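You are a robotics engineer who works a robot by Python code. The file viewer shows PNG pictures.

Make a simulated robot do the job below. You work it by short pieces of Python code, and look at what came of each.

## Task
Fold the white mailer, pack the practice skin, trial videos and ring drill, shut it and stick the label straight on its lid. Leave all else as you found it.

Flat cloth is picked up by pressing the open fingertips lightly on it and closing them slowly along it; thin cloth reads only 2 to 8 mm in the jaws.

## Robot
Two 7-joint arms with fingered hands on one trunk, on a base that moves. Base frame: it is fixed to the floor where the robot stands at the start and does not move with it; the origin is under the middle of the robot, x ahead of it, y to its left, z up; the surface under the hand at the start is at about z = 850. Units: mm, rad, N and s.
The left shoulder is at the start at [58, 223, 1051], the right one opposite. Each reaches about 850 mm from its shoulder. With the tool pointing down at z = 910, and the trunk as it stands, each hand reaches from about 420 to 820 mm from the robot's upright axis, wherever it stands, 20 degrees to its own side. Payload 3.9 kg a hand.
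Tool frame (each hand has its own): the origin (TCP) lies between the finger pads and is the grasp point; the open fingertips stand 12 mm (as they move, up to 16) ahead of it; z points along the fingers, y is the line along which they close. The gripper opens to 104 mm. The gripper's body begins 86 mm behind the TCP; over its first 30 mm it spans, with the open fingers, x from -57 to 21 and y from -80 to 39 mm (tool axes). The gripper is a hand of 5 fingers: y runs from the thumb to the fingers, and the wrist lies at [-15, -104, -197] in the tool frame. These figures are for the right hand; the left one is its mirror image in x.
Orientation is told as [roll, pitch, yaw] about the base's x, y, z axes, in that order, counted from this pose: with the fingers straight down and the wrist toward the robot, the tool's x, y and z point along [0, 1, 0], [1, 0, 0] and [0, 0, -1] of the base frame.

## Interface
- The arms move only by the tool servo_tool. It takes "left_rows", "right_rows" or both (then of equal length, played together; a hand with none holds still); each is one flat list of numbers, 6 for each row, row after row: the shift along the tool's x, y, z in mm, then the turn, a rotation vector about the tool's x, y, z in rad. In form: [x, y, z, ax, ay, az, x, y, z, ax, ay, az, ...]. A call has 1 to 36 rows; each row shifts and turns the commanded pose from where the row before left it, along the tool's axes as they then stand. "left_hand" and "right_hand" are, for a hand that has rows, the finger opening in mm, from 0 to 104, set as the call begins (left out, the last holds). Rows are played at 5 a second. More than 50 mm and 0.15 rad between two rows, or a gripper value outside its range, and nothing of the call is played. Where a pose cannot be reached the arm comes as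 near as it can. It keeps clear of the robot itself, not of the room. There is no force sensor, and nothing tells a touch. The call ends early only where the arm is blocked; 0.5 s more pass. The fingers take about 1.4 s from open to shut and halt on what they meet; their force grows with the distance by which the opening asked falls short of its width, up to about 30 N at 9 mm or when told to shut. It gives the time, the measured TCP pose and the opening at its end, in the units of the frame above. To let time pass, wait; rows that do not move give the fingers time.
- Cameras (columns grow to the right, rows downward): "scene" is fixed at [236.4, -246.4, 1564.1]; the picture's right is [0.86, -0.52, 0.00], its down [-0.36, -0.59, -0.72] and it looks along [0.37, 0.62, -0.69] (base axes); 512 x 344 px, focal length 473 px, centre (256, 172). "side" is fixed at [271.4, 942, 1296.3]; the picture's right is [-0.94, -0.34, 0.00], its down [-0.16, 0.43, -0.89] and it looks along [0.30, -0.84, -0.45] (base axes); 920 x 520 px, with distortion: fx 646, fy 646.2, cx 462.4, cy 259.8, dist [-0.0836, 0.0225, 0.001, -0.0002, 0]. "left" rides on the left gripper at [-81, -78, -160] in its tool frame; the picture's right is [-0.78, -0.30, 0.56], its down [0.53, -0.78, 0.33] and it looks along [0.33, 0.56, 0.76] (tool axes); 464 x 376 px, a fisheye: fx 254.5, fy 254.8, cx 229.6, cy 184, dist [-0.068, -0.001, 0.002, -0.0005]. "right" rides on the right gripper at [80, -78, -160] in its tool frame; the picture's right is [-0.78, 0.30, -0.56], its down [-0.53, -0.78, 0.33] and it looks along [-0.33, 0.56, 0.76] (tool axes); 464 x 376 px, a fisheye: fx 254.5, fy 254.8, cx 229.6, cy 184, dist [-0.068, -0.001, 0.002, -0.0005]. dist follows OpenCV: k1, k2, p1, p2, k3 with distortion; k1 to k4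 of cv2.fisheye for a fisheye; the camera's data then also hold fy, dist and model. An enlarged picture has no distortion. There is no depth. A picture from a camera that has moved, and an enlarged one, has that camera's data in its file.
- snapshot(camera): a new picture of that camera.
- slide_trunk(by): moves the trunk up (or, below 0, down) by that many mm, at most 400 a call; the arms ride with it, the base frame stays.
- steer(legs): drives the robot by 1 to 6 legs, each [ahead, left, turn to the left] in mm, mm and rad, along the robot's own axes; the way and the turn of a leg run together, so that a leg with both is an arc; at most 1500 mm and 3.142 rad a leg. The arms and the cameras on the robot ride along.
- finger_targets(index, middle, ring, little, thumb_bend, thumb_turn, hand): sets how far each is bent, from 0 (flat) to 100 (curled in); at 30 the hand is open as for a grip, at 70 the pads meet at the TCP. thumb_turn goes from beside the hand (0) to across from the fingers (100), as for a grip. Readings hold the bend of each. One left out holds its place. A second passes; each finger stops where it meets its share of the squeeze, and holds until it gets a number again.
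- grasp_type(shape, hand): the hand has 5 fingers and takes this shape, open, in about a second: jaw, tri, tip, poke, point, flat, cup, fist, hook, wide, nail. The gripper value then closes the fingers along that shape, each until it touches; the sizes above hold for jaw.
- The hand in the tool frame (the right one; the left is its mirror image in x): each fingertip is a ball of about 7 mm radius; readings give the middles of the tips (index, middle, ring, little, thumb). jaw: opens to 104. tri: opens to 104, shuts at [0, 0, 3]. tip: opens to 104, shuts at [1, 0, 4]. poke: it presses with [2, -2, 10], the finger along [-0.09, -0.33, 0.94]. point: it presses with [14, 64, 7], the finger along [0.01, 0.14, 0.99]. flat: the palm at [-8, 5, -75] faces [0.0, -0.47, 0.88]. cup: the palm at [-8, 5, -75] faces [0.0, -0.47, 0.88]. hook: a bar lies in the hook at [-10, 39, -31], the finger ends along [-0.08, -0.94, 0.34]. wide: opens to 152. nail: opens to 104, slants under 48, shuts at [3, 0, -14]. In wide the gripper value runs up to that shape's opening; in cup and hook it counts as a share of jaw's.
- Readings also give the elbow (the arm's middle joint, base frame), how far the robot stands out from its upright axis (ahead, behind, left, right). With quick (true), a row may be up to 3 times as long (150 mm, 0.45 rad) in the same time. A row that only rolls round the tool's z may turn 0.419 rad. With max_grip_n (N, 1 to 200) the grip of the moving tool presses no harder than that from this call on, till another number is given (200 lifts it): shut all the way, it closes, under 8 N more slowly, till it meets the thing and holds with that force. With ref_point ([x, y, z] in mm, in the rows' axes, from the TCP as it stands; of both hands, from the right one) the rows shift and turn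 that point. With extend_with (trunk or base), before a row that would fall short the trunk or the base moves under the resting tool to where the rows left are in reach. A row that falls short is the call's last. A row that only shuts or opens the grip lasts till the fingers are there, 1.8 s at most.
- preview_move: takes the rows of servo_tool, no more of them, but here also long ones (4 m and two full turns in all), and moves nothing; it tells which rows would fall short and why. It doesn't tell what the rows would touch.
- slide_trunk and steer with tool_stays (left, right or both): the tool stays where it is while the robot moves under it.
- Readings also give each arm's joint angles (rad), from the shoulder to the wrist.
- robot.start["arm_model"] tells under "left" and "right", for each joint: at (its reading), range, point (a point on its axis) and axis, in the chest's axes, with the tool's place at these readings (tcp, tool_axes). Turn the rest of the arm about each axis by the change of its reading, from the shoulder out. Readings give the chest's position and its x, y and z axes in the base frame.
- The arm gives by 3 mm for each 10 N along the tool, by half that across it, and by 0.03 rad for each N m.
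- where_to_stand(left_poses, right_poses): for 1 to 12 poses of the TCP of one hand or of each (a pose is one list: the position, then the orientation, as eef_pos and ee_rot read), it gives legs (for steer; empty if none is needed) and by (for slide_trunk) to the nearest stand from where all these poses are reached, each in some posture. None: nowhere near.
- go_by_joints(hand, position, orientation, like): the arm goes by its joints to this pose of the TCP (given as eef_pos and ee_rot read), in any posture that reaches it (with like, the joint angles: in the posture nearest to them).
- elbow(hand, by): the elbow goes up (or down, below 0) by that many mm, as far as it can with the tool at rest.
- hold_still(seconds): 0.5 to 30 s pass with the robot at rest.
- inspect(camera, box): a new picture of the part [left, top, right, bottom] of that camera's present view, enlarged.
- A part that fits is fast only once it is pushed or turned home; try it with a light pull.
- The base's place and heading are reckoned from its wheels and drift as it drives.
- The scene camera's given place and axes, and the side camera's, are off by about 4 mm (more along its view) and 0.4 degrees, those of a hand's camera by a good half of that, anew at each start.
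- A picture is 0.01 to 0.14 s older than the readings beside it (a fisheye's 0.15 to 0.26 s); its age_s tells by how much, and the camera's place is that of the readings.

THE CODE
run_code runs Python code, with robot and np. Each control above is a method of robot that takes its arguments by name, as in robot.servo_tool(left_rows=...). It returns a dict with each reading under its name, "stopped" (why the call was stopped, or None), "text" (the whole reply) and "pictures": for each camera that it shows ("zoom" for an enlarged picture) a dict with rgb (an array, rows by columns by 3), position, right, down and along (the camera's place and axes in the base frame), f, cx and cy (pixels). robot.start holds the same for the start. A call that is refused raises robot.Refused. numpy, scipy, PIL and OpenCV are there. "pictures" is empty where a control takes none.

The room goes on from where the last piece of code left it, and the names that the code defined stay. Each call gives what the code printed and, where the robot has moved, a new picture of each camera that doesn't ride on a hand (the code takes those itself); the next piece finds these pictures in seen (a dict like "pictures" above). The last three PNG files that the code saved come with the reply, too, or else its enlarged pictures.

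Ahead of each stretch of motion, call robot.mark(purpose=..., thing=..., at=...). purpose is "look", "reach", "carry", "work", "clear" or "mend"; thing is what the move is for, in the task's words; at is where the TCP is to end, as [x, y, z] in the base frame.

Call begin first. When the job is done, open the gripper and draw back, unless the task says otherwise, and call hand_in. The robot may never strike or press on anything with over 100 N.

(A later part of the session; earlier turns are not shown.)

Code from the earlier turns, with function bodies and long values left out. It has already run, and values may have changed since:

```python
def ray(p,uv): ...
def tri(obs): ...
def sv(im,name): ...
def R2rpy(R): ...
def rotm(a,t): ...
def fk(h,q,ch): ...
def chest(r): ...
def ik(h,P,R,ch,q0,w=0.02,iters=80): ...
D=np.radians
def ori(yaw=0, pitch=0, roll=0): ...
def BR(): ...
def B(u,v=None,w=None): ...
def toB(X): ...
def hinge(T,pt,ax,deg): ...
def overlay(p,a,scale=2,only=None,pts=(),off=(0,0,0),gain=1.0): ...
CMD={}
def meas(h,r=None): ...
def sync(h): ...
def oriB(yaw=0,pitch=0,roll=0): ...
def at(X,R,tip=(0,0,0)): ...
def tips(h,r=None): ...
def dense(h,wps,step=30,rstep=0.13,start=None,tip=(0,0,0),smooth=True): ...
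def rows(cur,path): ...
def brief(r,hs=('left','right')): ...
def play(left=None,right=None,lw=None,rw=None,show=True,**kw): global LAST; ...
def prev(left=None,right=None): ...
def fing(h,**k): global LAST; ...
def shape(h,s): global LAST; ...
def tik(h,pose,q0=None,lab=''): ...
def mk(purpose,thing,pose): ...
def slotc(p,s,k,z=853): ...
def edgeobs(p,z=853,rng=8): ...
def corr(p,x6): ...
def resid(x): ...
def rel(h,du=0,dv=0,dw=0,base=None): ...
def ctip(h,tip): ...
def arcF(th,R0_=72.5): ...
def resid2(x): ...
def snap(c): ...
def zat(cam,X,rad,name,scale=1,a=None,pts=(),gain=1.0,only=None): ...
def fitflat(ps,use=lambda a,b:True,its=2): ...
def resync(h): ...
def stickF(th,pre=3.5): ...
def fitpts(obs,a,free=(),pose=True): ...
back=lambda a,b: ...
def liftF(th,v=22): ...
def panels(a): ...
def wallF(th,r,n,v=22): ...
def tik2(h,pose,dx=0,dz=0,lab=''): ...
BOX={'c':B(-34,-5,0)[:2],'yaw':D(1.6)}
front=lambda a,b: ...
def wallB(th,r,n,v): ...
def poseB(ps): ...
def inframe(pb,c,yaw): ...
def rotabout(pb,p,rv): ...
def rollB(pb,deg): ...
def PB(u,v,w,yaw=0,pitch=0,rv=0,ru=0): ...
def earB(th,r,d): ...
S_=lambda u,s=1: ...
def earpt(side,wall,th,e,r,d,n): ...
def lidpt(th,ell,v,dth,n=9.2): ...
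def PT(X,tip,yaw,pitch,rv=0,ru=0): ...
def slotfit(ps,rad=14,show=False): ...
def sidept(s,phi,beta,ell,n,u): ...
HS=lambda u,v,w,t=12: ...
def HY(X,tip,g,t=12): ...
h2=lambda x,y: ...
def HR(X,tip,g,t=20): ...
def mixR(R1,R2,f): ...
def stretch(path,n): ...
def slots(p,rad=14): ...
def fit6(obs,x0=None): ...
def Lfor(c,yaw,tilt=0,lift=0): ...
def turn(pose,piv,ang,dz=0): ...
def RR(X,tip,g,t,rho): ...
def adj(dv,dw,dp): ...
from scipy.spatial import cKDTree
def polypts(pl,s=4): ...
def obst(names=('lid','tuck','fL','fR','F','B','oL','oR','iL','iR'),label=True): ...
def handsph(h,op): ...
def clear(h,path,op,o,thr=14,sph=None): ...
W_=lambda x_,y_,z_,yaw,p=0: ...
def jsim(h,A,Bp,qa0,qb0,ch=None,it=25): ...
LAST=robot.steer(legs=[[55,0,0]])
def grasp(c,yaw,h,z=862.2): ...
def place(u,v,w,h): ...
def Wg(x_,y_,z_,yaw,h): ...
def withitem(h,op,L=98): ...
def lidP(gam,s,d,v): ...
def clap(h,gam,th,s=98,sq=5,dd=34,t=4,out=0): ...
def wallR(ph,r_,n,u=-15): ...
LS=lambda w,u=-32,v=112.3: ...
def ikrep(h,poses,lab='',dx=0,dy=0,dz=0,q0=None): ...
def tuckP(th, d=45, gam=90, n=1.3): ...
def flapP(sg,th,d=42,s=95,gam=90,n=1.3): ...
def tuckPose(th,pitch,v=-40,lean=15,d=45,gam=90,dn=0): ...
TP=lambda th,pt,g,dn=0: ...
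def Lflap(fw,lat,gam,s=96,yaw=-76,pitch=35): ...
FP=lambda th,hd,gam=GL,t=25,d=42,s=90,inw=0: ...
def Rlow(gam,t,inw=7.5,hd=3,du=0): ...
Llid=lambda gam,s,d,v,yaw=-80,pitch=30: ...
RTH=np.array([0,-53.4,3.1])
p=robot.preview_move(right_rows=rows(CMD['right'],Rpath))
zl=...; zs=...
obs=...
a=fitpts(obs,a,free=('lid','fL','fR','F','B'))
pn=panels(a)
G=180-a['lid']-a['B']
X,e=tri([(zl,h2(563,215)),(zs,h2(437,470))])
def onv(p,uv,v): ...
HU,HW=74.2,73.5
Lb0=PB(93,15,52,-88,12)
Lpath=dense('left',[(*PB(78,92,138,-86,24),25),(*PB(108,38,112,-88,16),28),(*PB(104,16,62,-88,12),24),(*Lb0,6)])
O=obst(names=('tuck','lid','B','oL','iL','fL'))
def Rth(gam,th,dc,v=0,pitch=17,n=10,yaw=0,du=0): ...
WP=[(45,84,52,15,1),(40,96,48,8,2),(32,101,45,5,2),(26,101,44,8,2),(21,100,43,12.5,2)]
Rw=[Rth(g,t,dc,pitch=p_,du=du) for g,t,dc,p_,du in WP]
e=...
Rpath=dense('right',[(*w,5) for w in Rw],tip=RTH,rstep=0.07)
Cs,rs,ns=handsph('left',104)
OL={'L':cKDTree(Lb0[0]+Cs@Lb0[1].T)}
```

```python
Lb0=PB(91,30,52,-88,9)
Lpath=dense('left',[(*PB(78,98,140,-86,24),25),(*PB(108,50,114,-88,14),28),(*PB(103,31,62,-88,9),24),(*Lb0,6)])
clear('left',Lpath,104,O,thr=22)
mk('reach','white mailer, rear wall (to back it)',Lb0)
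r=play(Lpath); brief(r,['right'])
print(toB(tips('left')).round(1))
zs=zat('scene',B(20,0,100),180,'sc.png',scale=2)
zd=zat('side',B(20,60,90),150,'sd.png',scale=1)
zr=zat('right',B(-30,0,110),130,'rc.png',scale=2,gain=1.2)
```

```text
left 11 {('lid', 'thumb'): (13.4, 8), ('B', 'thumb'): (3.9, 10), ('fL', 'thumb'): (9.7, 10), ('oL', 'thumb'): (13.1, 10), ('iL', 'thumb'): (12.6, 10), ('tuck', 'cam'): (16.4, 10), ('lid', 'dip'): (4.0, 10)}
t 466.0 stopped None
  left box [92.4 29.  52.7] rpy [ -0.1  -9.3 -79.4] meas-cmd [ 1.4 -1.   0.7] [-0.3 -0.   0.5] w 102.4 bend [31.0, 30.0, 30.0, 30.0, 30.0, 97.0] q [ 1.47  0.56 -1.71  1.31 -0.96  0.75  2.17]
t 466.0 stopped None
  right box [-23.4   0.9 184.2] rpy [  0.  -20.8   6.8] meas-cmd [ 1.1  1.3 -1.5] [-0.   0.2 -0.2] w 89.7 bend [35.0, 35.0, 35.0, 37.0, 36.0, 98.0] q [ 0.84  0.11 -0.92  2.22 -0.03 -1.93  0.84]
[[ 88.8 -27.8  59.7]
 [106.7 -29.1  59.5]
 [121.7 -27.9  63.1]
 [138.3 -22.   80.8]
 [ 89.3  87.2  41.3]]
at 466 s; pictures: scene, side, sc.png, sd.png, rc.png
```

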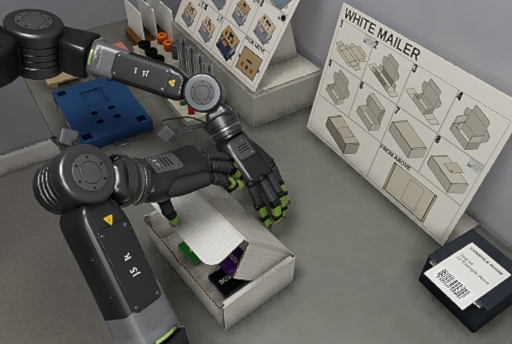

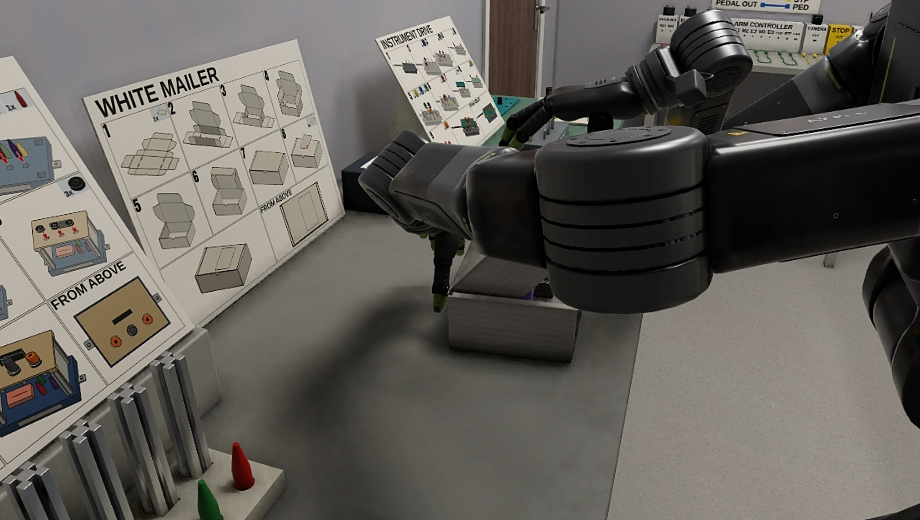

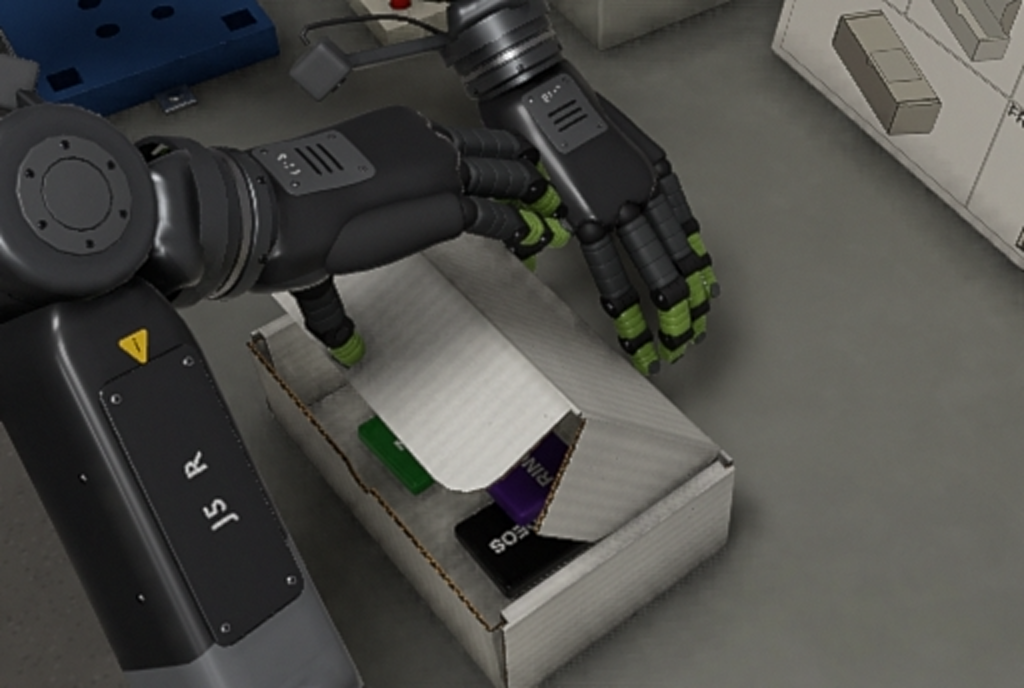

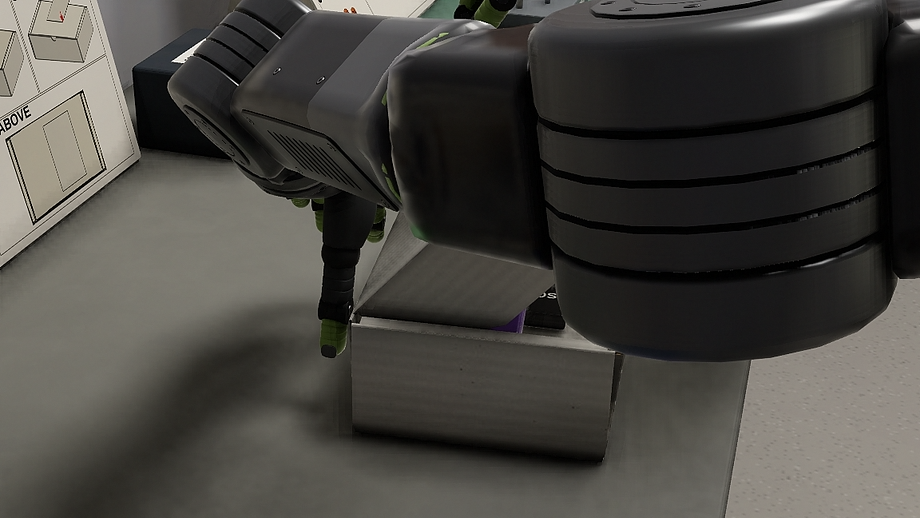

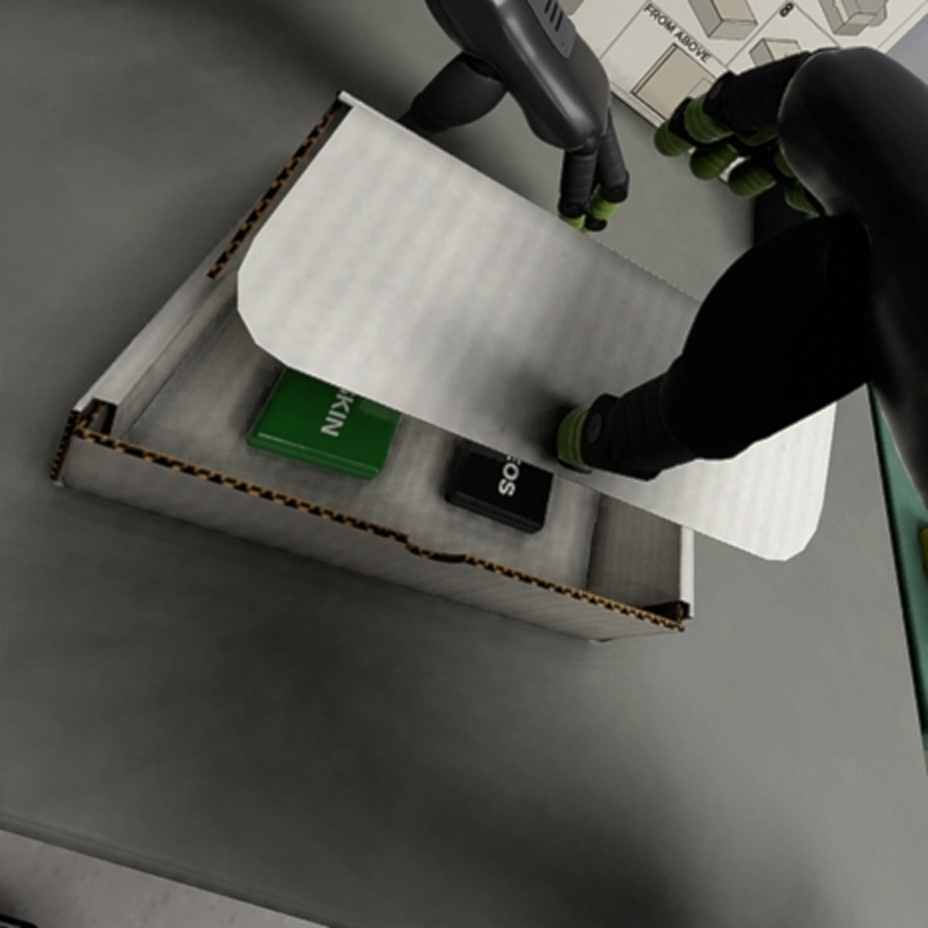

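```python
WP=[(45,84,52,15,.5),(40,96,48,8,1),(33,102,45,5,1),(26,103,44,8,1),(21,101,43,12.5,1)]
Rw=[Rth(g,t,dc,pitch=p_,du=du) for g,t,dc,p_,du in WP]
Rpath=dense('right',[(*w,6) for w in Rw[:3]],tip=RTH,rstep=0.07)
Lpath=dense('left',[(*rel('left',-3.5,0,0),2)])
mk('work','white mailer: guide the tuck into the box',Rpath[-1])
r=play(Lpath,Rpath)
print(toB(tips('right')).round(1)); print(toB(tips('left')).round(1))
a.update(lid=180-33-a['B'],tuck=102)
zs=zat('scene',B(-10,0,90),160,'sc.png',scale=2,a=a)
zl=zat('left',B(-40,40,90),110,'lc.png',scale=2,gain=1.2)
zr=zat('right',B(-60,0,95),120,'rc.png',scale=2,gain=1.2)
```

```text
t 469.0 stopped None
  left box [90.2 28.7 52.9] rpy [ -0.1  -9.3 -79.4] meas-cmd [ 2.7 -1.3  0.9] [-0.3 -0.   0.5] w 98.3 bend [30.0, 30.0, 30.0, 30.0, 34.0, 97.0] q [ 1.47  0.57 -1.71  1.33 -0.97  0.75  2.18]
  right box [-14.9  -1.1 118.9] rpy [ 0.2 -4.9  8. ] meas-cmd [ 0.  -0.1  0.4] [ 0.2  0.2 -0.1] w 91.2 bend [35.0, 35.0, 35.0, 37.0, 35.0, 98.0] q [ 0.95  0.22 -1.02  2.04  0.34 -1.85  1.03]
[[ 37.7   4.7 118.9]
 [ 37.3 -12.3 118.9]
 [ 37.9 -28.6 122.8]
 [ 35.1 -44.1 139. ]
 [-67.3  -2.3 111.5]]
[[ 86.3 -30.2  59.9]
 [104.4 -29.4  59.7]
 [119.5 -28.2  63.3]
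 [136.  -22.3  81. ]
 [ 87.1  86.9  41.5]]
at 469 s; pictures: scene, side, sc.png, lc.png, rc.png
```

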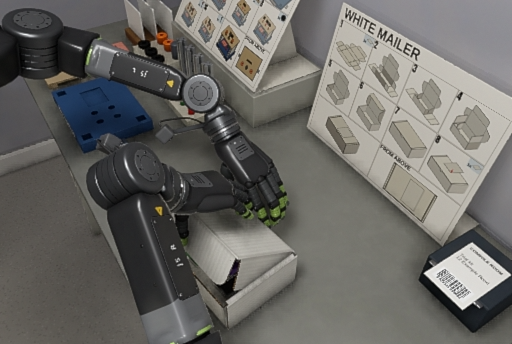

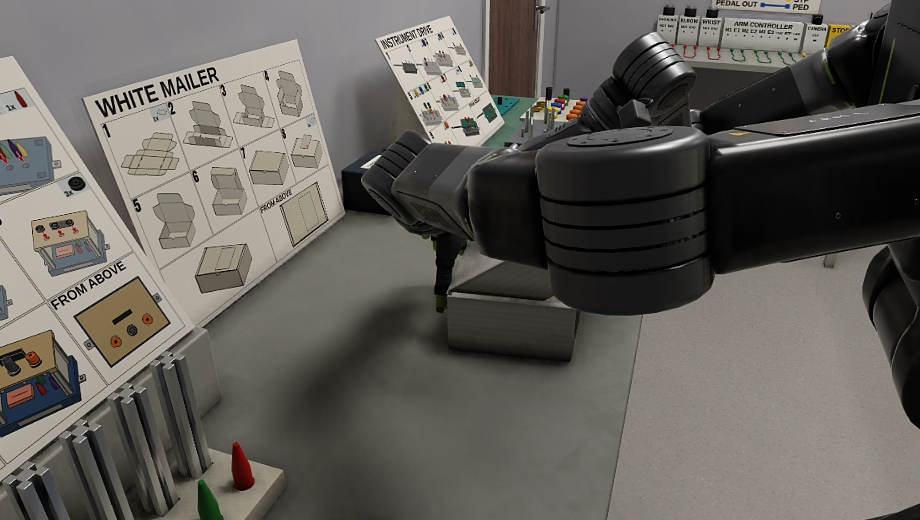

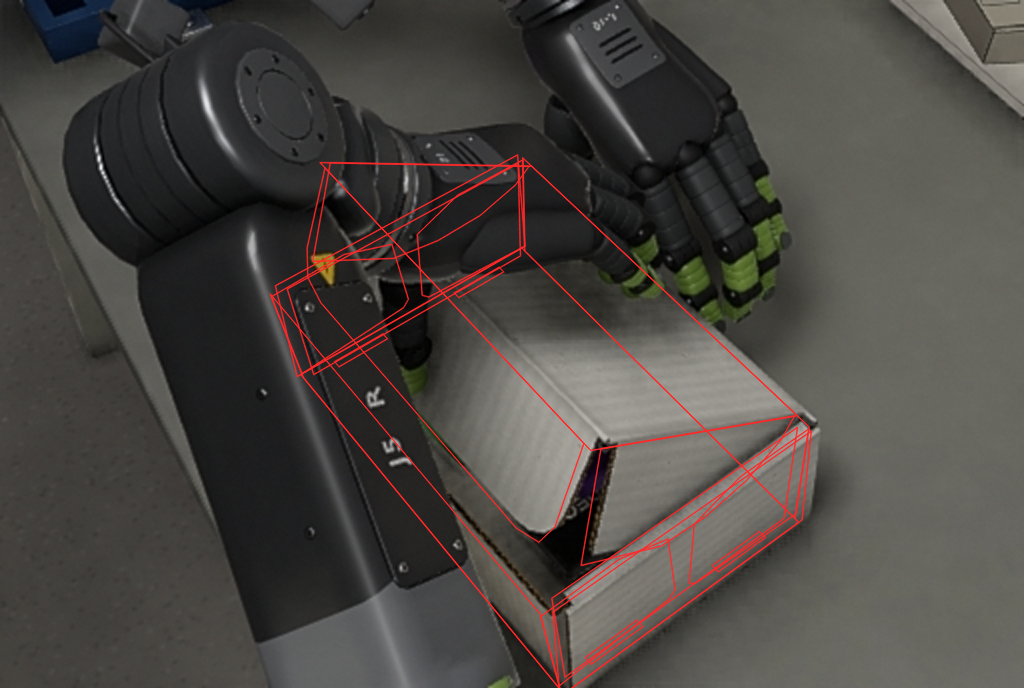

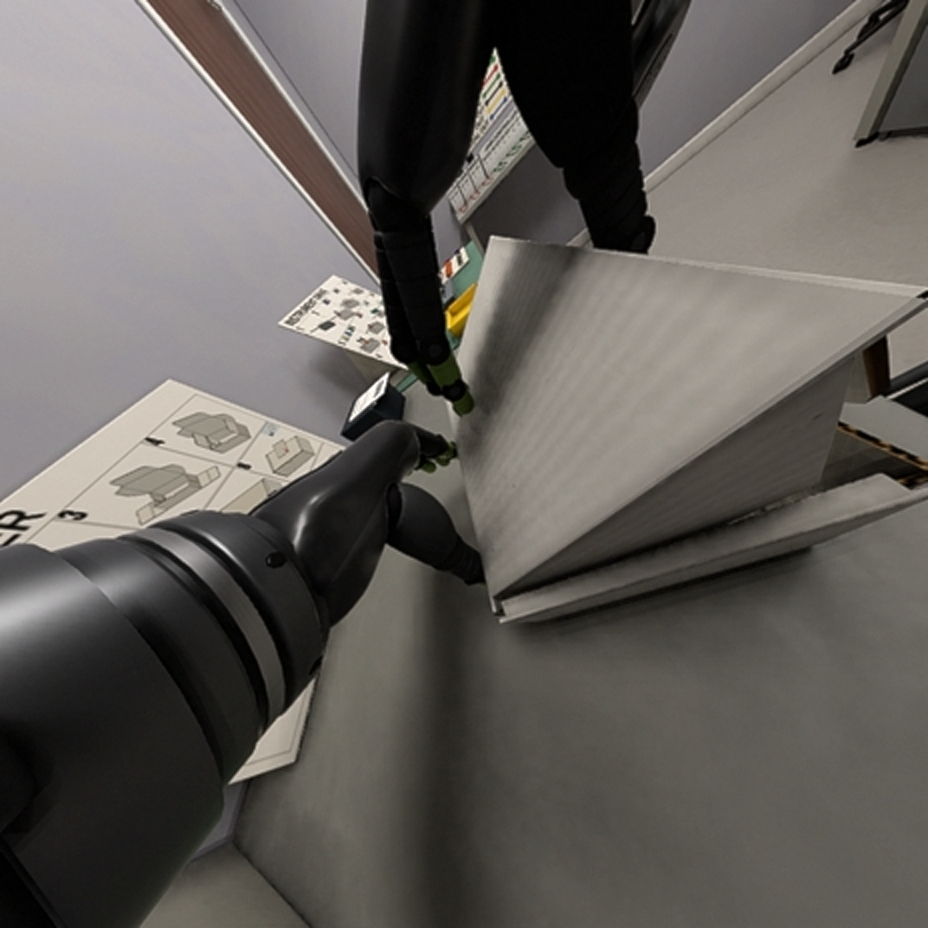

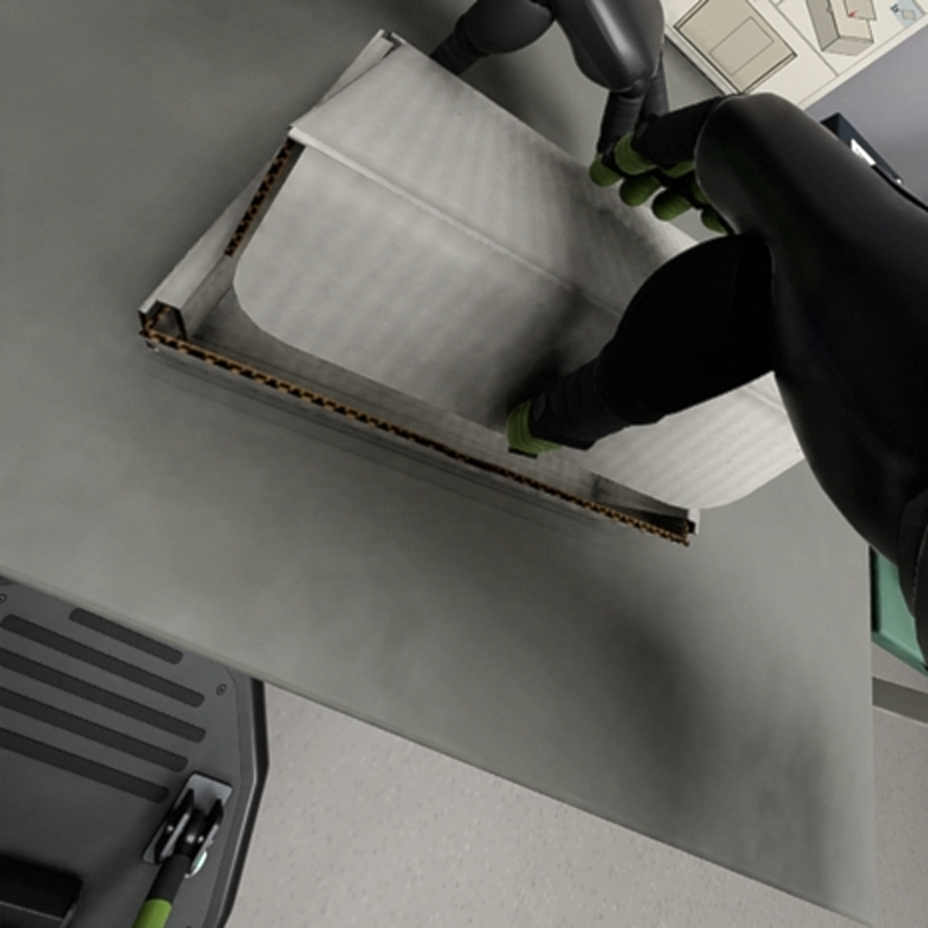

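```python
Rw=[Rth(26,103,44,pitch=8,du=3),Rth(21.5,101,43,pitch=12,du=3)]
Rpath=dense('right',[(*w,4) for w in Rw],tip=RTH,rstep=0.07)
mk('work','white mailer: guide the tuck into the box',Rpath[-1])
r=play(right=Rpath); brief(r,['left'])
print(toB(tips('right')).round(1))
zs=zat('scene',B(-10,-40,80),130,'sc.png',scale=2)
zl=zat('left',B(-50,80,90),80,'lc.png',scale=2,gain=1.2)
zr=zat('right',B(-60,0,85),120,'rc.png',scale=2,gain=1.2)
```

```text
t 471.1 stopped None
  right box [-19.1  -1.3  98. ] rpy [ -0.2 -11.6   8.1] meas-cmd [ 0.2 -0.3 -0.1] [-0.3  0.4 -0.1] w 88.1 bend [35.0, 35.0, 35.0, 37.0, 38.0, 98.0] q [ 0.88  0.27 -1.1   2.1   0.17 -1.76  1.07]
t 471.1 stopped None
  left box [90.2 28.4 53. ] rpy [ -0.2  -9.3 -79.3] meas-cmd [ 2.7 -1.6  1. ] [-0.4  0.1  0.6] w 92.8 bend [35.0, 30.0, 30.0, 30.0, 36.0, 98.0] q [ 1.47  0.57 -1.71  1.33 -0.97  0.75  2.18]
[[ 33.2   4.6 104.1]
 [ 32.8 -12.4 104.2]
 [ 32.9 -28.7 108.3]
 [ 28.2 -44.1 124.1]
 [-69.3   0.3  85.2]]
at 474 s; pictures: scene, side, sc.png, lc.png, rc.png
```

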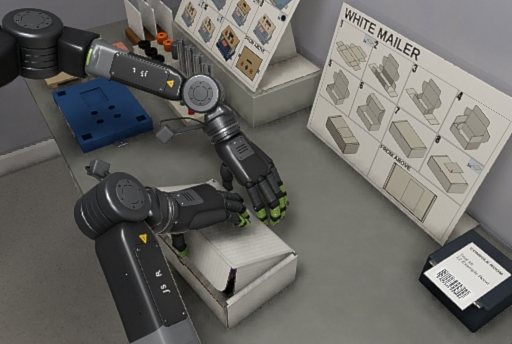

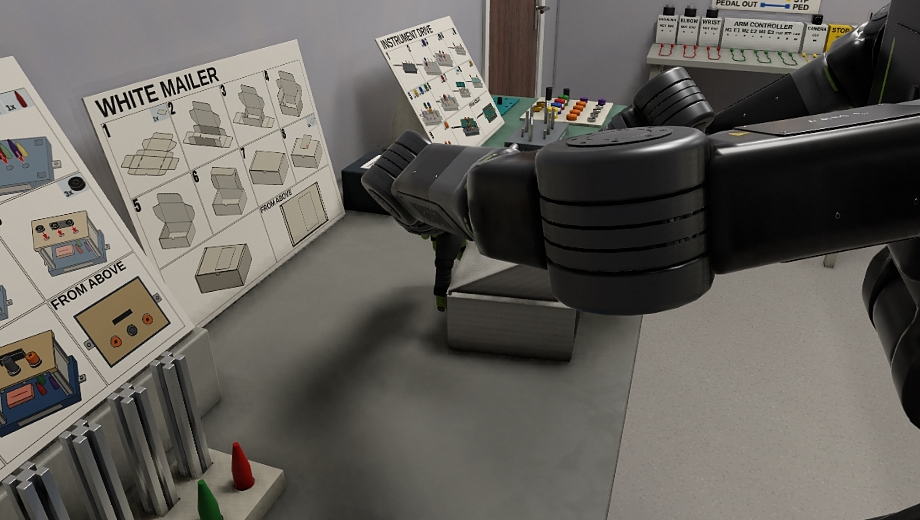

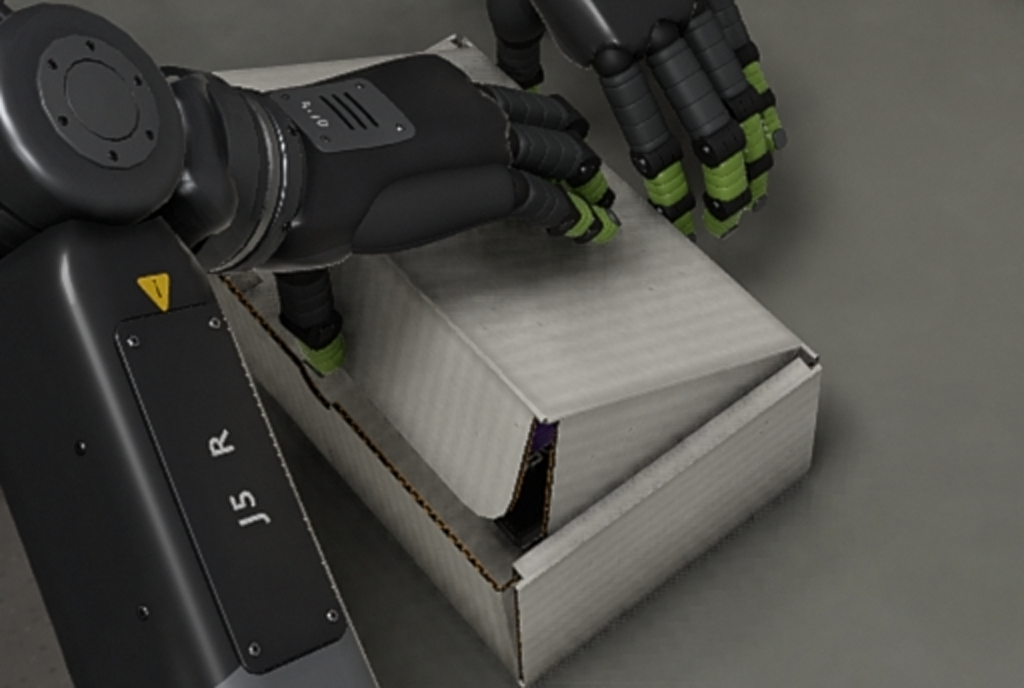

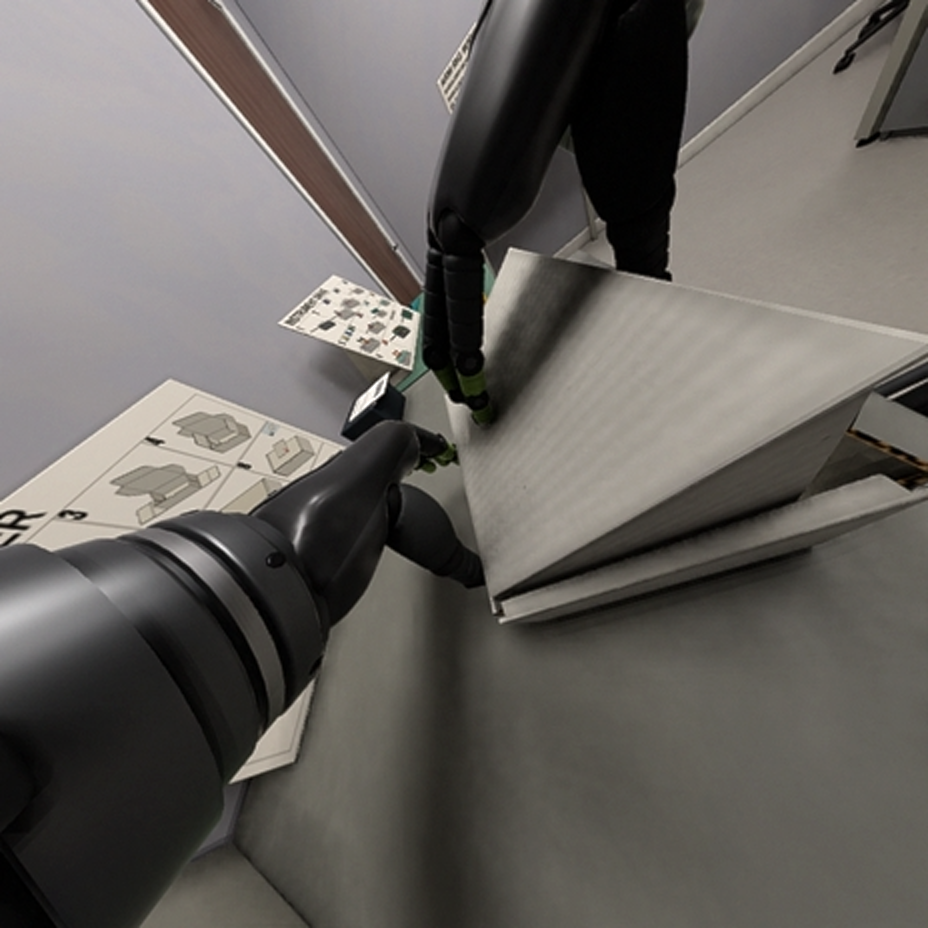

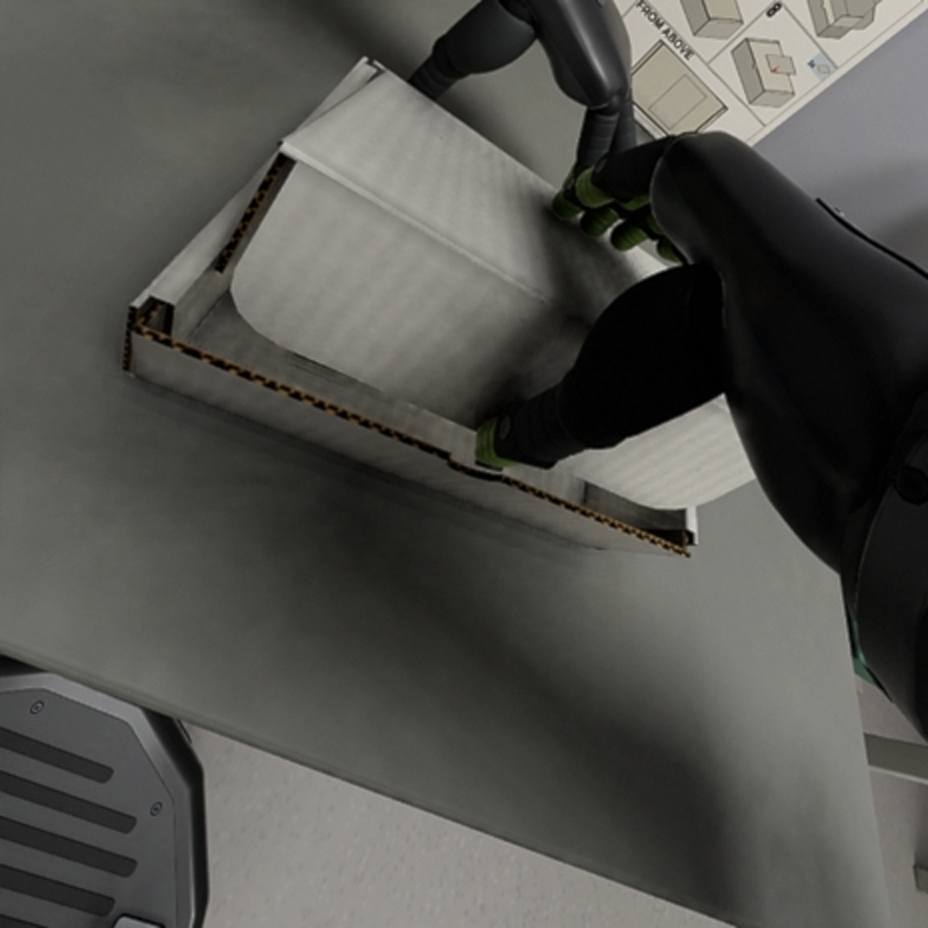

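```python
obs=[(zs,h2(541,419),'lid',1),(zs,h2(505,588),'F',1),(zs,h2(803,345),'lid',0),(zs,h2(812,465),None,(73,-117,2)),(zs,h2(822,368),None,(73,-117,75)),(zs,h2(519,581),None,(-73,-117,75)),(zs,h2(456,40),'lid',3),
(zr,h2(281,144),'lid',2),(zr,h2(134,327),'F',2),(zr,h2(689,552),'F',1),(zr,h2(376,66),'lid',3),(zl,h2(511,248),'lid',1),(zl,h2(499,598),'lid',3),(zs,h2(471,514),'tuck',3),(zr,h2(268,340),'tuck',4),(zr,h2(640,505),'tuck',3)]
a=fitpts(obs,a,free=('lid','tuck','F','B'))
pn=panels(a); print(pn['lid'].round(1),pn['F'][1],pn['tuck'][3]); G=180-a['lid']-a['B']; print('gamma',G)
X,e=tri([(zs,h2(471,514)),(zr,h2(640,505))]); print(toB(X),e)
print(toB(tips('right')).round(1),LAST['right_bend'])
sv(overlay(zs,a,2,only=('tuck','lid','F')),'sc.png')
```

```text
box [449.7 224.7] 9.74 {'lid': np.float64(63.1), 'tuck': np.float64(103.8), 'F': np.float64(85.2), 'B': np.float64(89.1)} [0.6 2.4 3.2 1.3 3.7 0.8 5.4 3.5 1.  0.7 4.6 1.3 2.9 3.8 2.2 0.6]
[[  71.8 -104.2   73.6]
 [ -51.1 -104.2  138.4]
 [ -51.1  104.2  138.4]
 [  71.8  104.2   73.6]] [ -76.7  -112.29   74.17] [-66.82 -80.35  74.81]
gamma 27.78272495476007
[-67.12 -82.76  71.99] [0.6, 0.6]
[[ 30.3   3.  104.1]
 [ 29.4 -14.  104.2]
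 [ 29.1 -30.3 108.3]
 [ 24.  -45.6 124.1]
 [-72.3   1.5  85.2]] [35.0, 35.0, 35.0, 37.0, 38.0, 98.0]
at 474 s; pictures: sc.png
```

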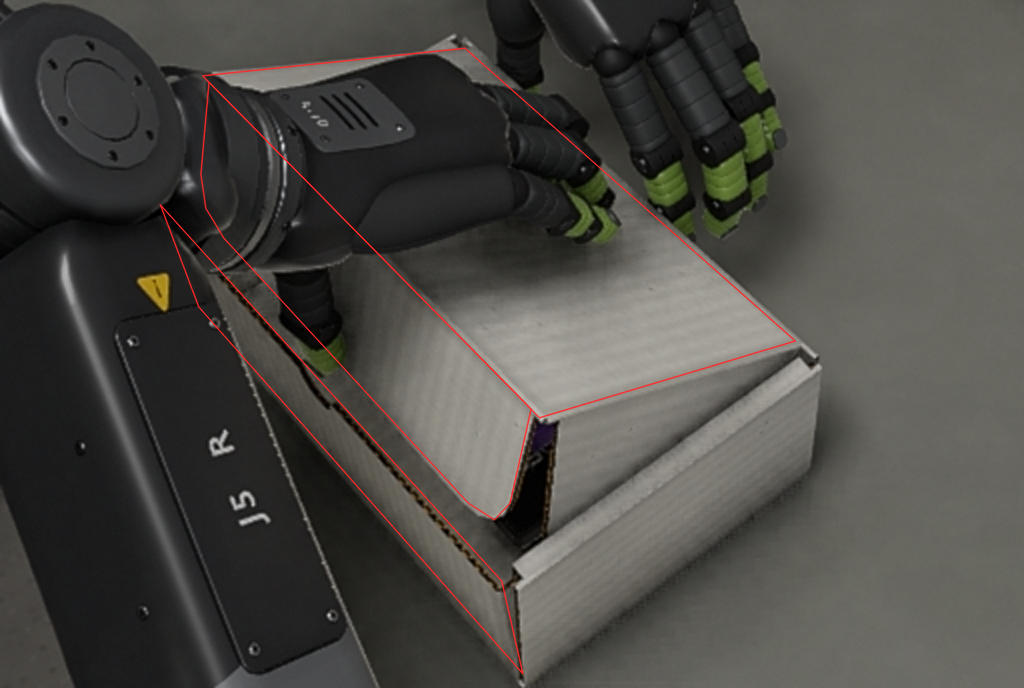

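```python
HU,HW=71.8,73.6
RF=np.array([-2.5,52.2,4.4])
f0=toB(CMD['right'][0]+CMD['right'][1]@RF); print(f0)
yaw0=np.degrees(R2rpy(CMD['right'][1])[2]-BOX['yaw'])
def Rf(gam,pitch,d=-8.2,s=51): return PT(lidP(gam,s,d,f0[1]),RF,yaw0,pitch)
print(toB(Rf(27.5,12)[0]),toB(CMD['right'][0]))
Rpath=dense('right',[(*Rf(21,9.3),2.2),(*Rf(14,6.5),3),(*Rf(5,2.3),3.5)],tip=RF)
p=robot.preview_move(right_rows=rows(CMD['right'],Rpath+[Rf(-5,-2)])); print(p['text'][:300])
if p['text'].startswith('every'):
    mk('work','white mailer: press the lid shut',Rpath[-1])
    r=play(right=Rpath); brief(r,['left'])
    print(toB(tips('right')).round(1))
    zs=zat('scene',B(-10,-20,70),140,'sc.png',scale=2)
    zr=zat('right',B(-40,0,75),130,'rc.png',scale=2,gain=1.2)
```

```text
[ 29.65  -5.1  104.67]
[-21.53  -1.14  97.87] [-22.23  -1.14  98.12]
every row is in reach
right fingertips at the last pose, as now bent (base frame): [[470.0, 231.0, 927.0], [472.0, 215.0, 927.0], [476.0, 198.0, 930.0], [476.0, 183.0, 947.0], [368.0, 211.0, 931.0]]
t 478.5 stopped None
  right box [-27.9  -2.   91. ] rpy [ 0.  -3.4  8. ] meas-cmd [ 2.7 -0.9  2.5] [ 0.2 -1.1 -0.1] w 93.9 bend [36.0, 35.0, 40.0, 41.0, 32.0, 98.0] q [ 0.89  0.24 -1.04  2.04  0.31 -1.83  1.03]
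t 478.5 stopped None
  left box [87.6 25.6 53. ] rpy [ -0.2  -9.2 -79.3] meas-cmd [ 2.3 -1.2  1. ] [-0.3  0.1  0.6] w 96.2 bend [35.0, 30.0, 30.0, 30.0, 35.0, 98.0] q [ 1.47  0.57 -1.71  1.33 -0.97  0.75  2.18]
[[ 22.9   2.6  88.7]
 [ 25.  -14.8  90.3]
 [ 18.6 -31.5  93.5]
 [ 17.4 -46.4 108.8]
 [-74.5  -0.7  82.6]]
at 480 s; pictures: scene, side, sc.png, rc.png
```

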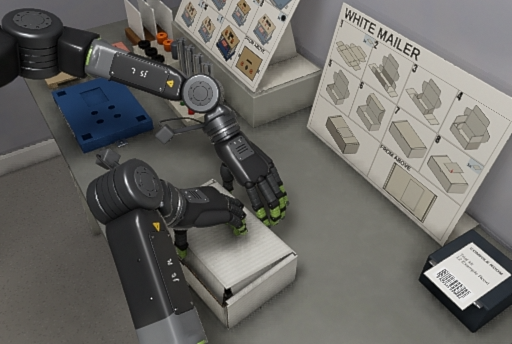

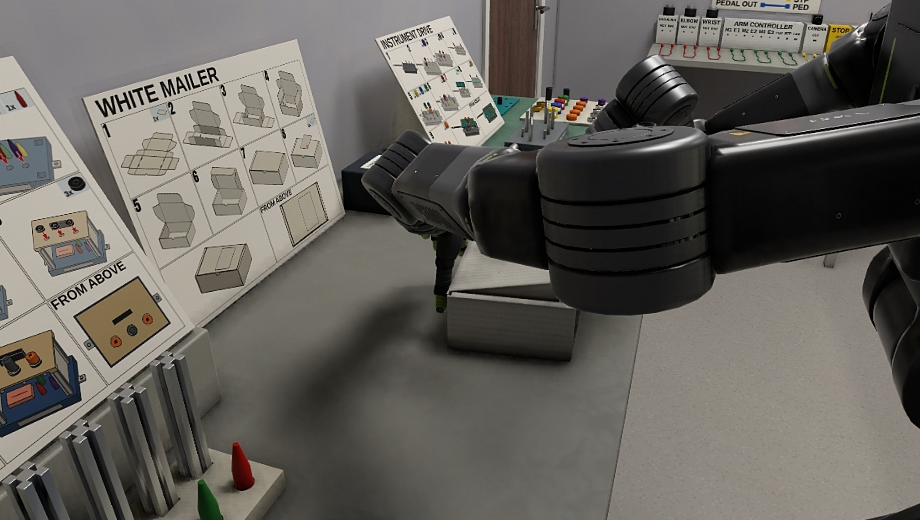

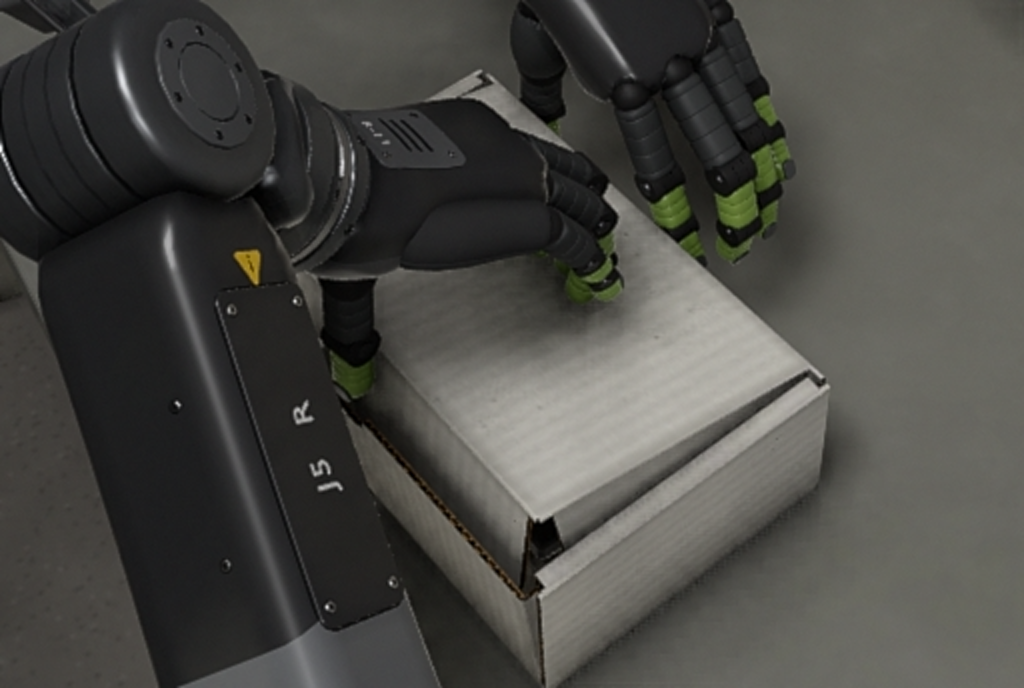

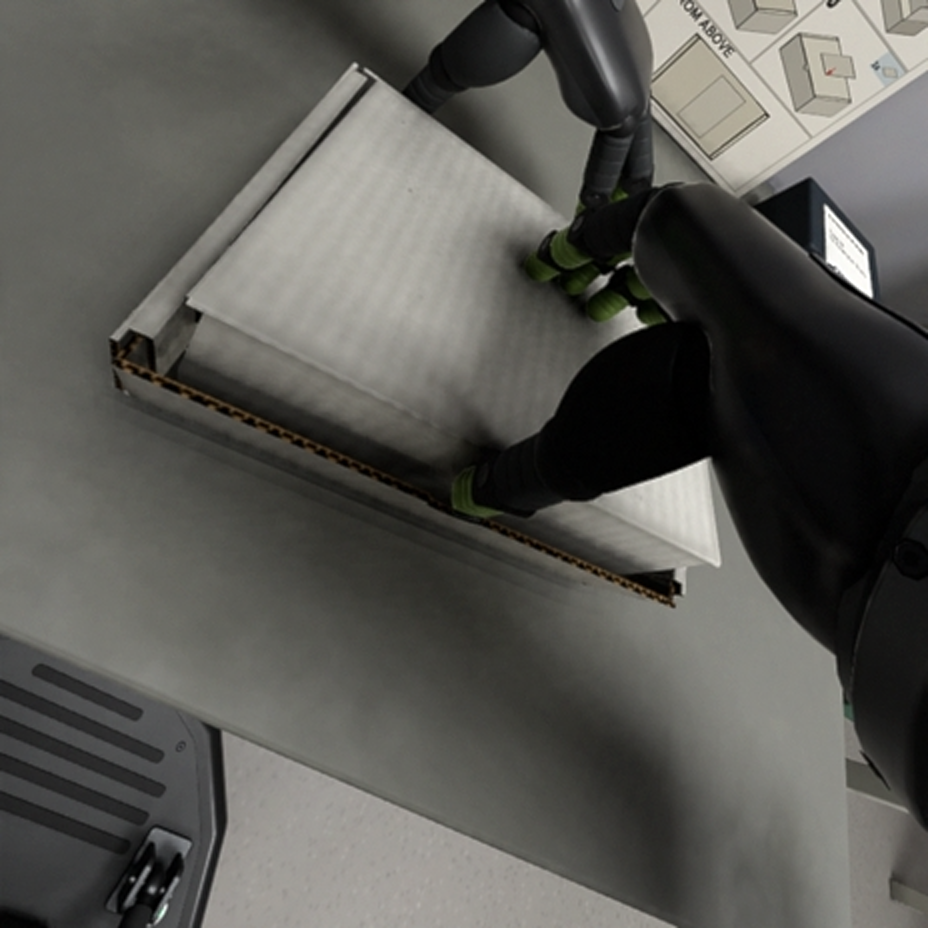

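```python
Rq=[(*rel('right',-5,0,9),4),(*PT((-15,-5,114),RF,yaw0,12),16),(*Rf(13,18,d=-13,s=114),14),(*Rf(10,19,s=114),4),(*Rf(0,20,s=114),4),(*Rf(-2.2,20,s=114),2.2)]
Rpath=dense('right',Rq,tip=RF)
Lpath=dense('left',[(*rel('left',10,0,4),5),(*PB(100,45,128,-90,9),20)])
p=prev(Lpath,Rpath)
if p['text'].startswith('every'):
    mk('work','white mailer: press the lid shut',Rpath[-1])
    r=play(Lpath,Rpath)
    print(toB(tips('right')).round(1))
    zs=zat('scene',B(-10,-20,70),140,'sc.png',scale=2)
    zr=zat('right',B(-20,0,75),130,'rc.png',scale=2,gain=1.2)
    zl=zat('left',B(-10,20,70),120,'lc.png',scale=2,gain=1.2)
```

```text
every row is in reach
left fingertips at the last pose, as now bent (base frame): [[547.0, 227.0, 986.0], [564.0, 230.0, 986.0], [579.0, 233.0, 989.0], [594.0, 241.0, 1007.0], [532.0, 343.0, 969.0]]
right fingertips at the last pose, as now bent (base frame): [[408.0, 221.0, 927.0], [410.0, 204.0, 927.0], [412.0, 187.0, 930.0], [409.0, 172.0, 947.0], [311.0, 201.0, 892.0]]
t 486.8 stopped None
  left box [102.9  45.1 128.4] rpy [ -0.1  -9.4 -79.9] meas-cmd [2.9 0.1 0.4] [-0.4 -0.   0.3] w 95.3 bend [30.0, 30.0, 30.0, 30.0, 35.0, 97.0] q [ 1.59  0.61 -1.67  1.32 -0.92  0.89  2.2 ]
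  right box [-91.8  -1.   63.6] rpy [ -0.2 -20.1   8.1] meas-cmd [ 1.1  0.2 -0.1] [-0.2 -0.1 -0.1] w 91.3 bend [35.0, 35.0, 36.0, 35.0, 34.0, 98.0] q [ 0.74  0.36 -1.35  2.32 -0.17 -1.78  1.22]
[[ -41.8    2.7   77.7]
 [ -41.   -13.7   78.2]
 [ -43.1  -30.5   80.5]
 [ -49.5  -45.6   97.9]
 [-140.6    0.2   43.1]]
at 490 s; pictures: scene, side, sc.png, rc.png, lc.png
```

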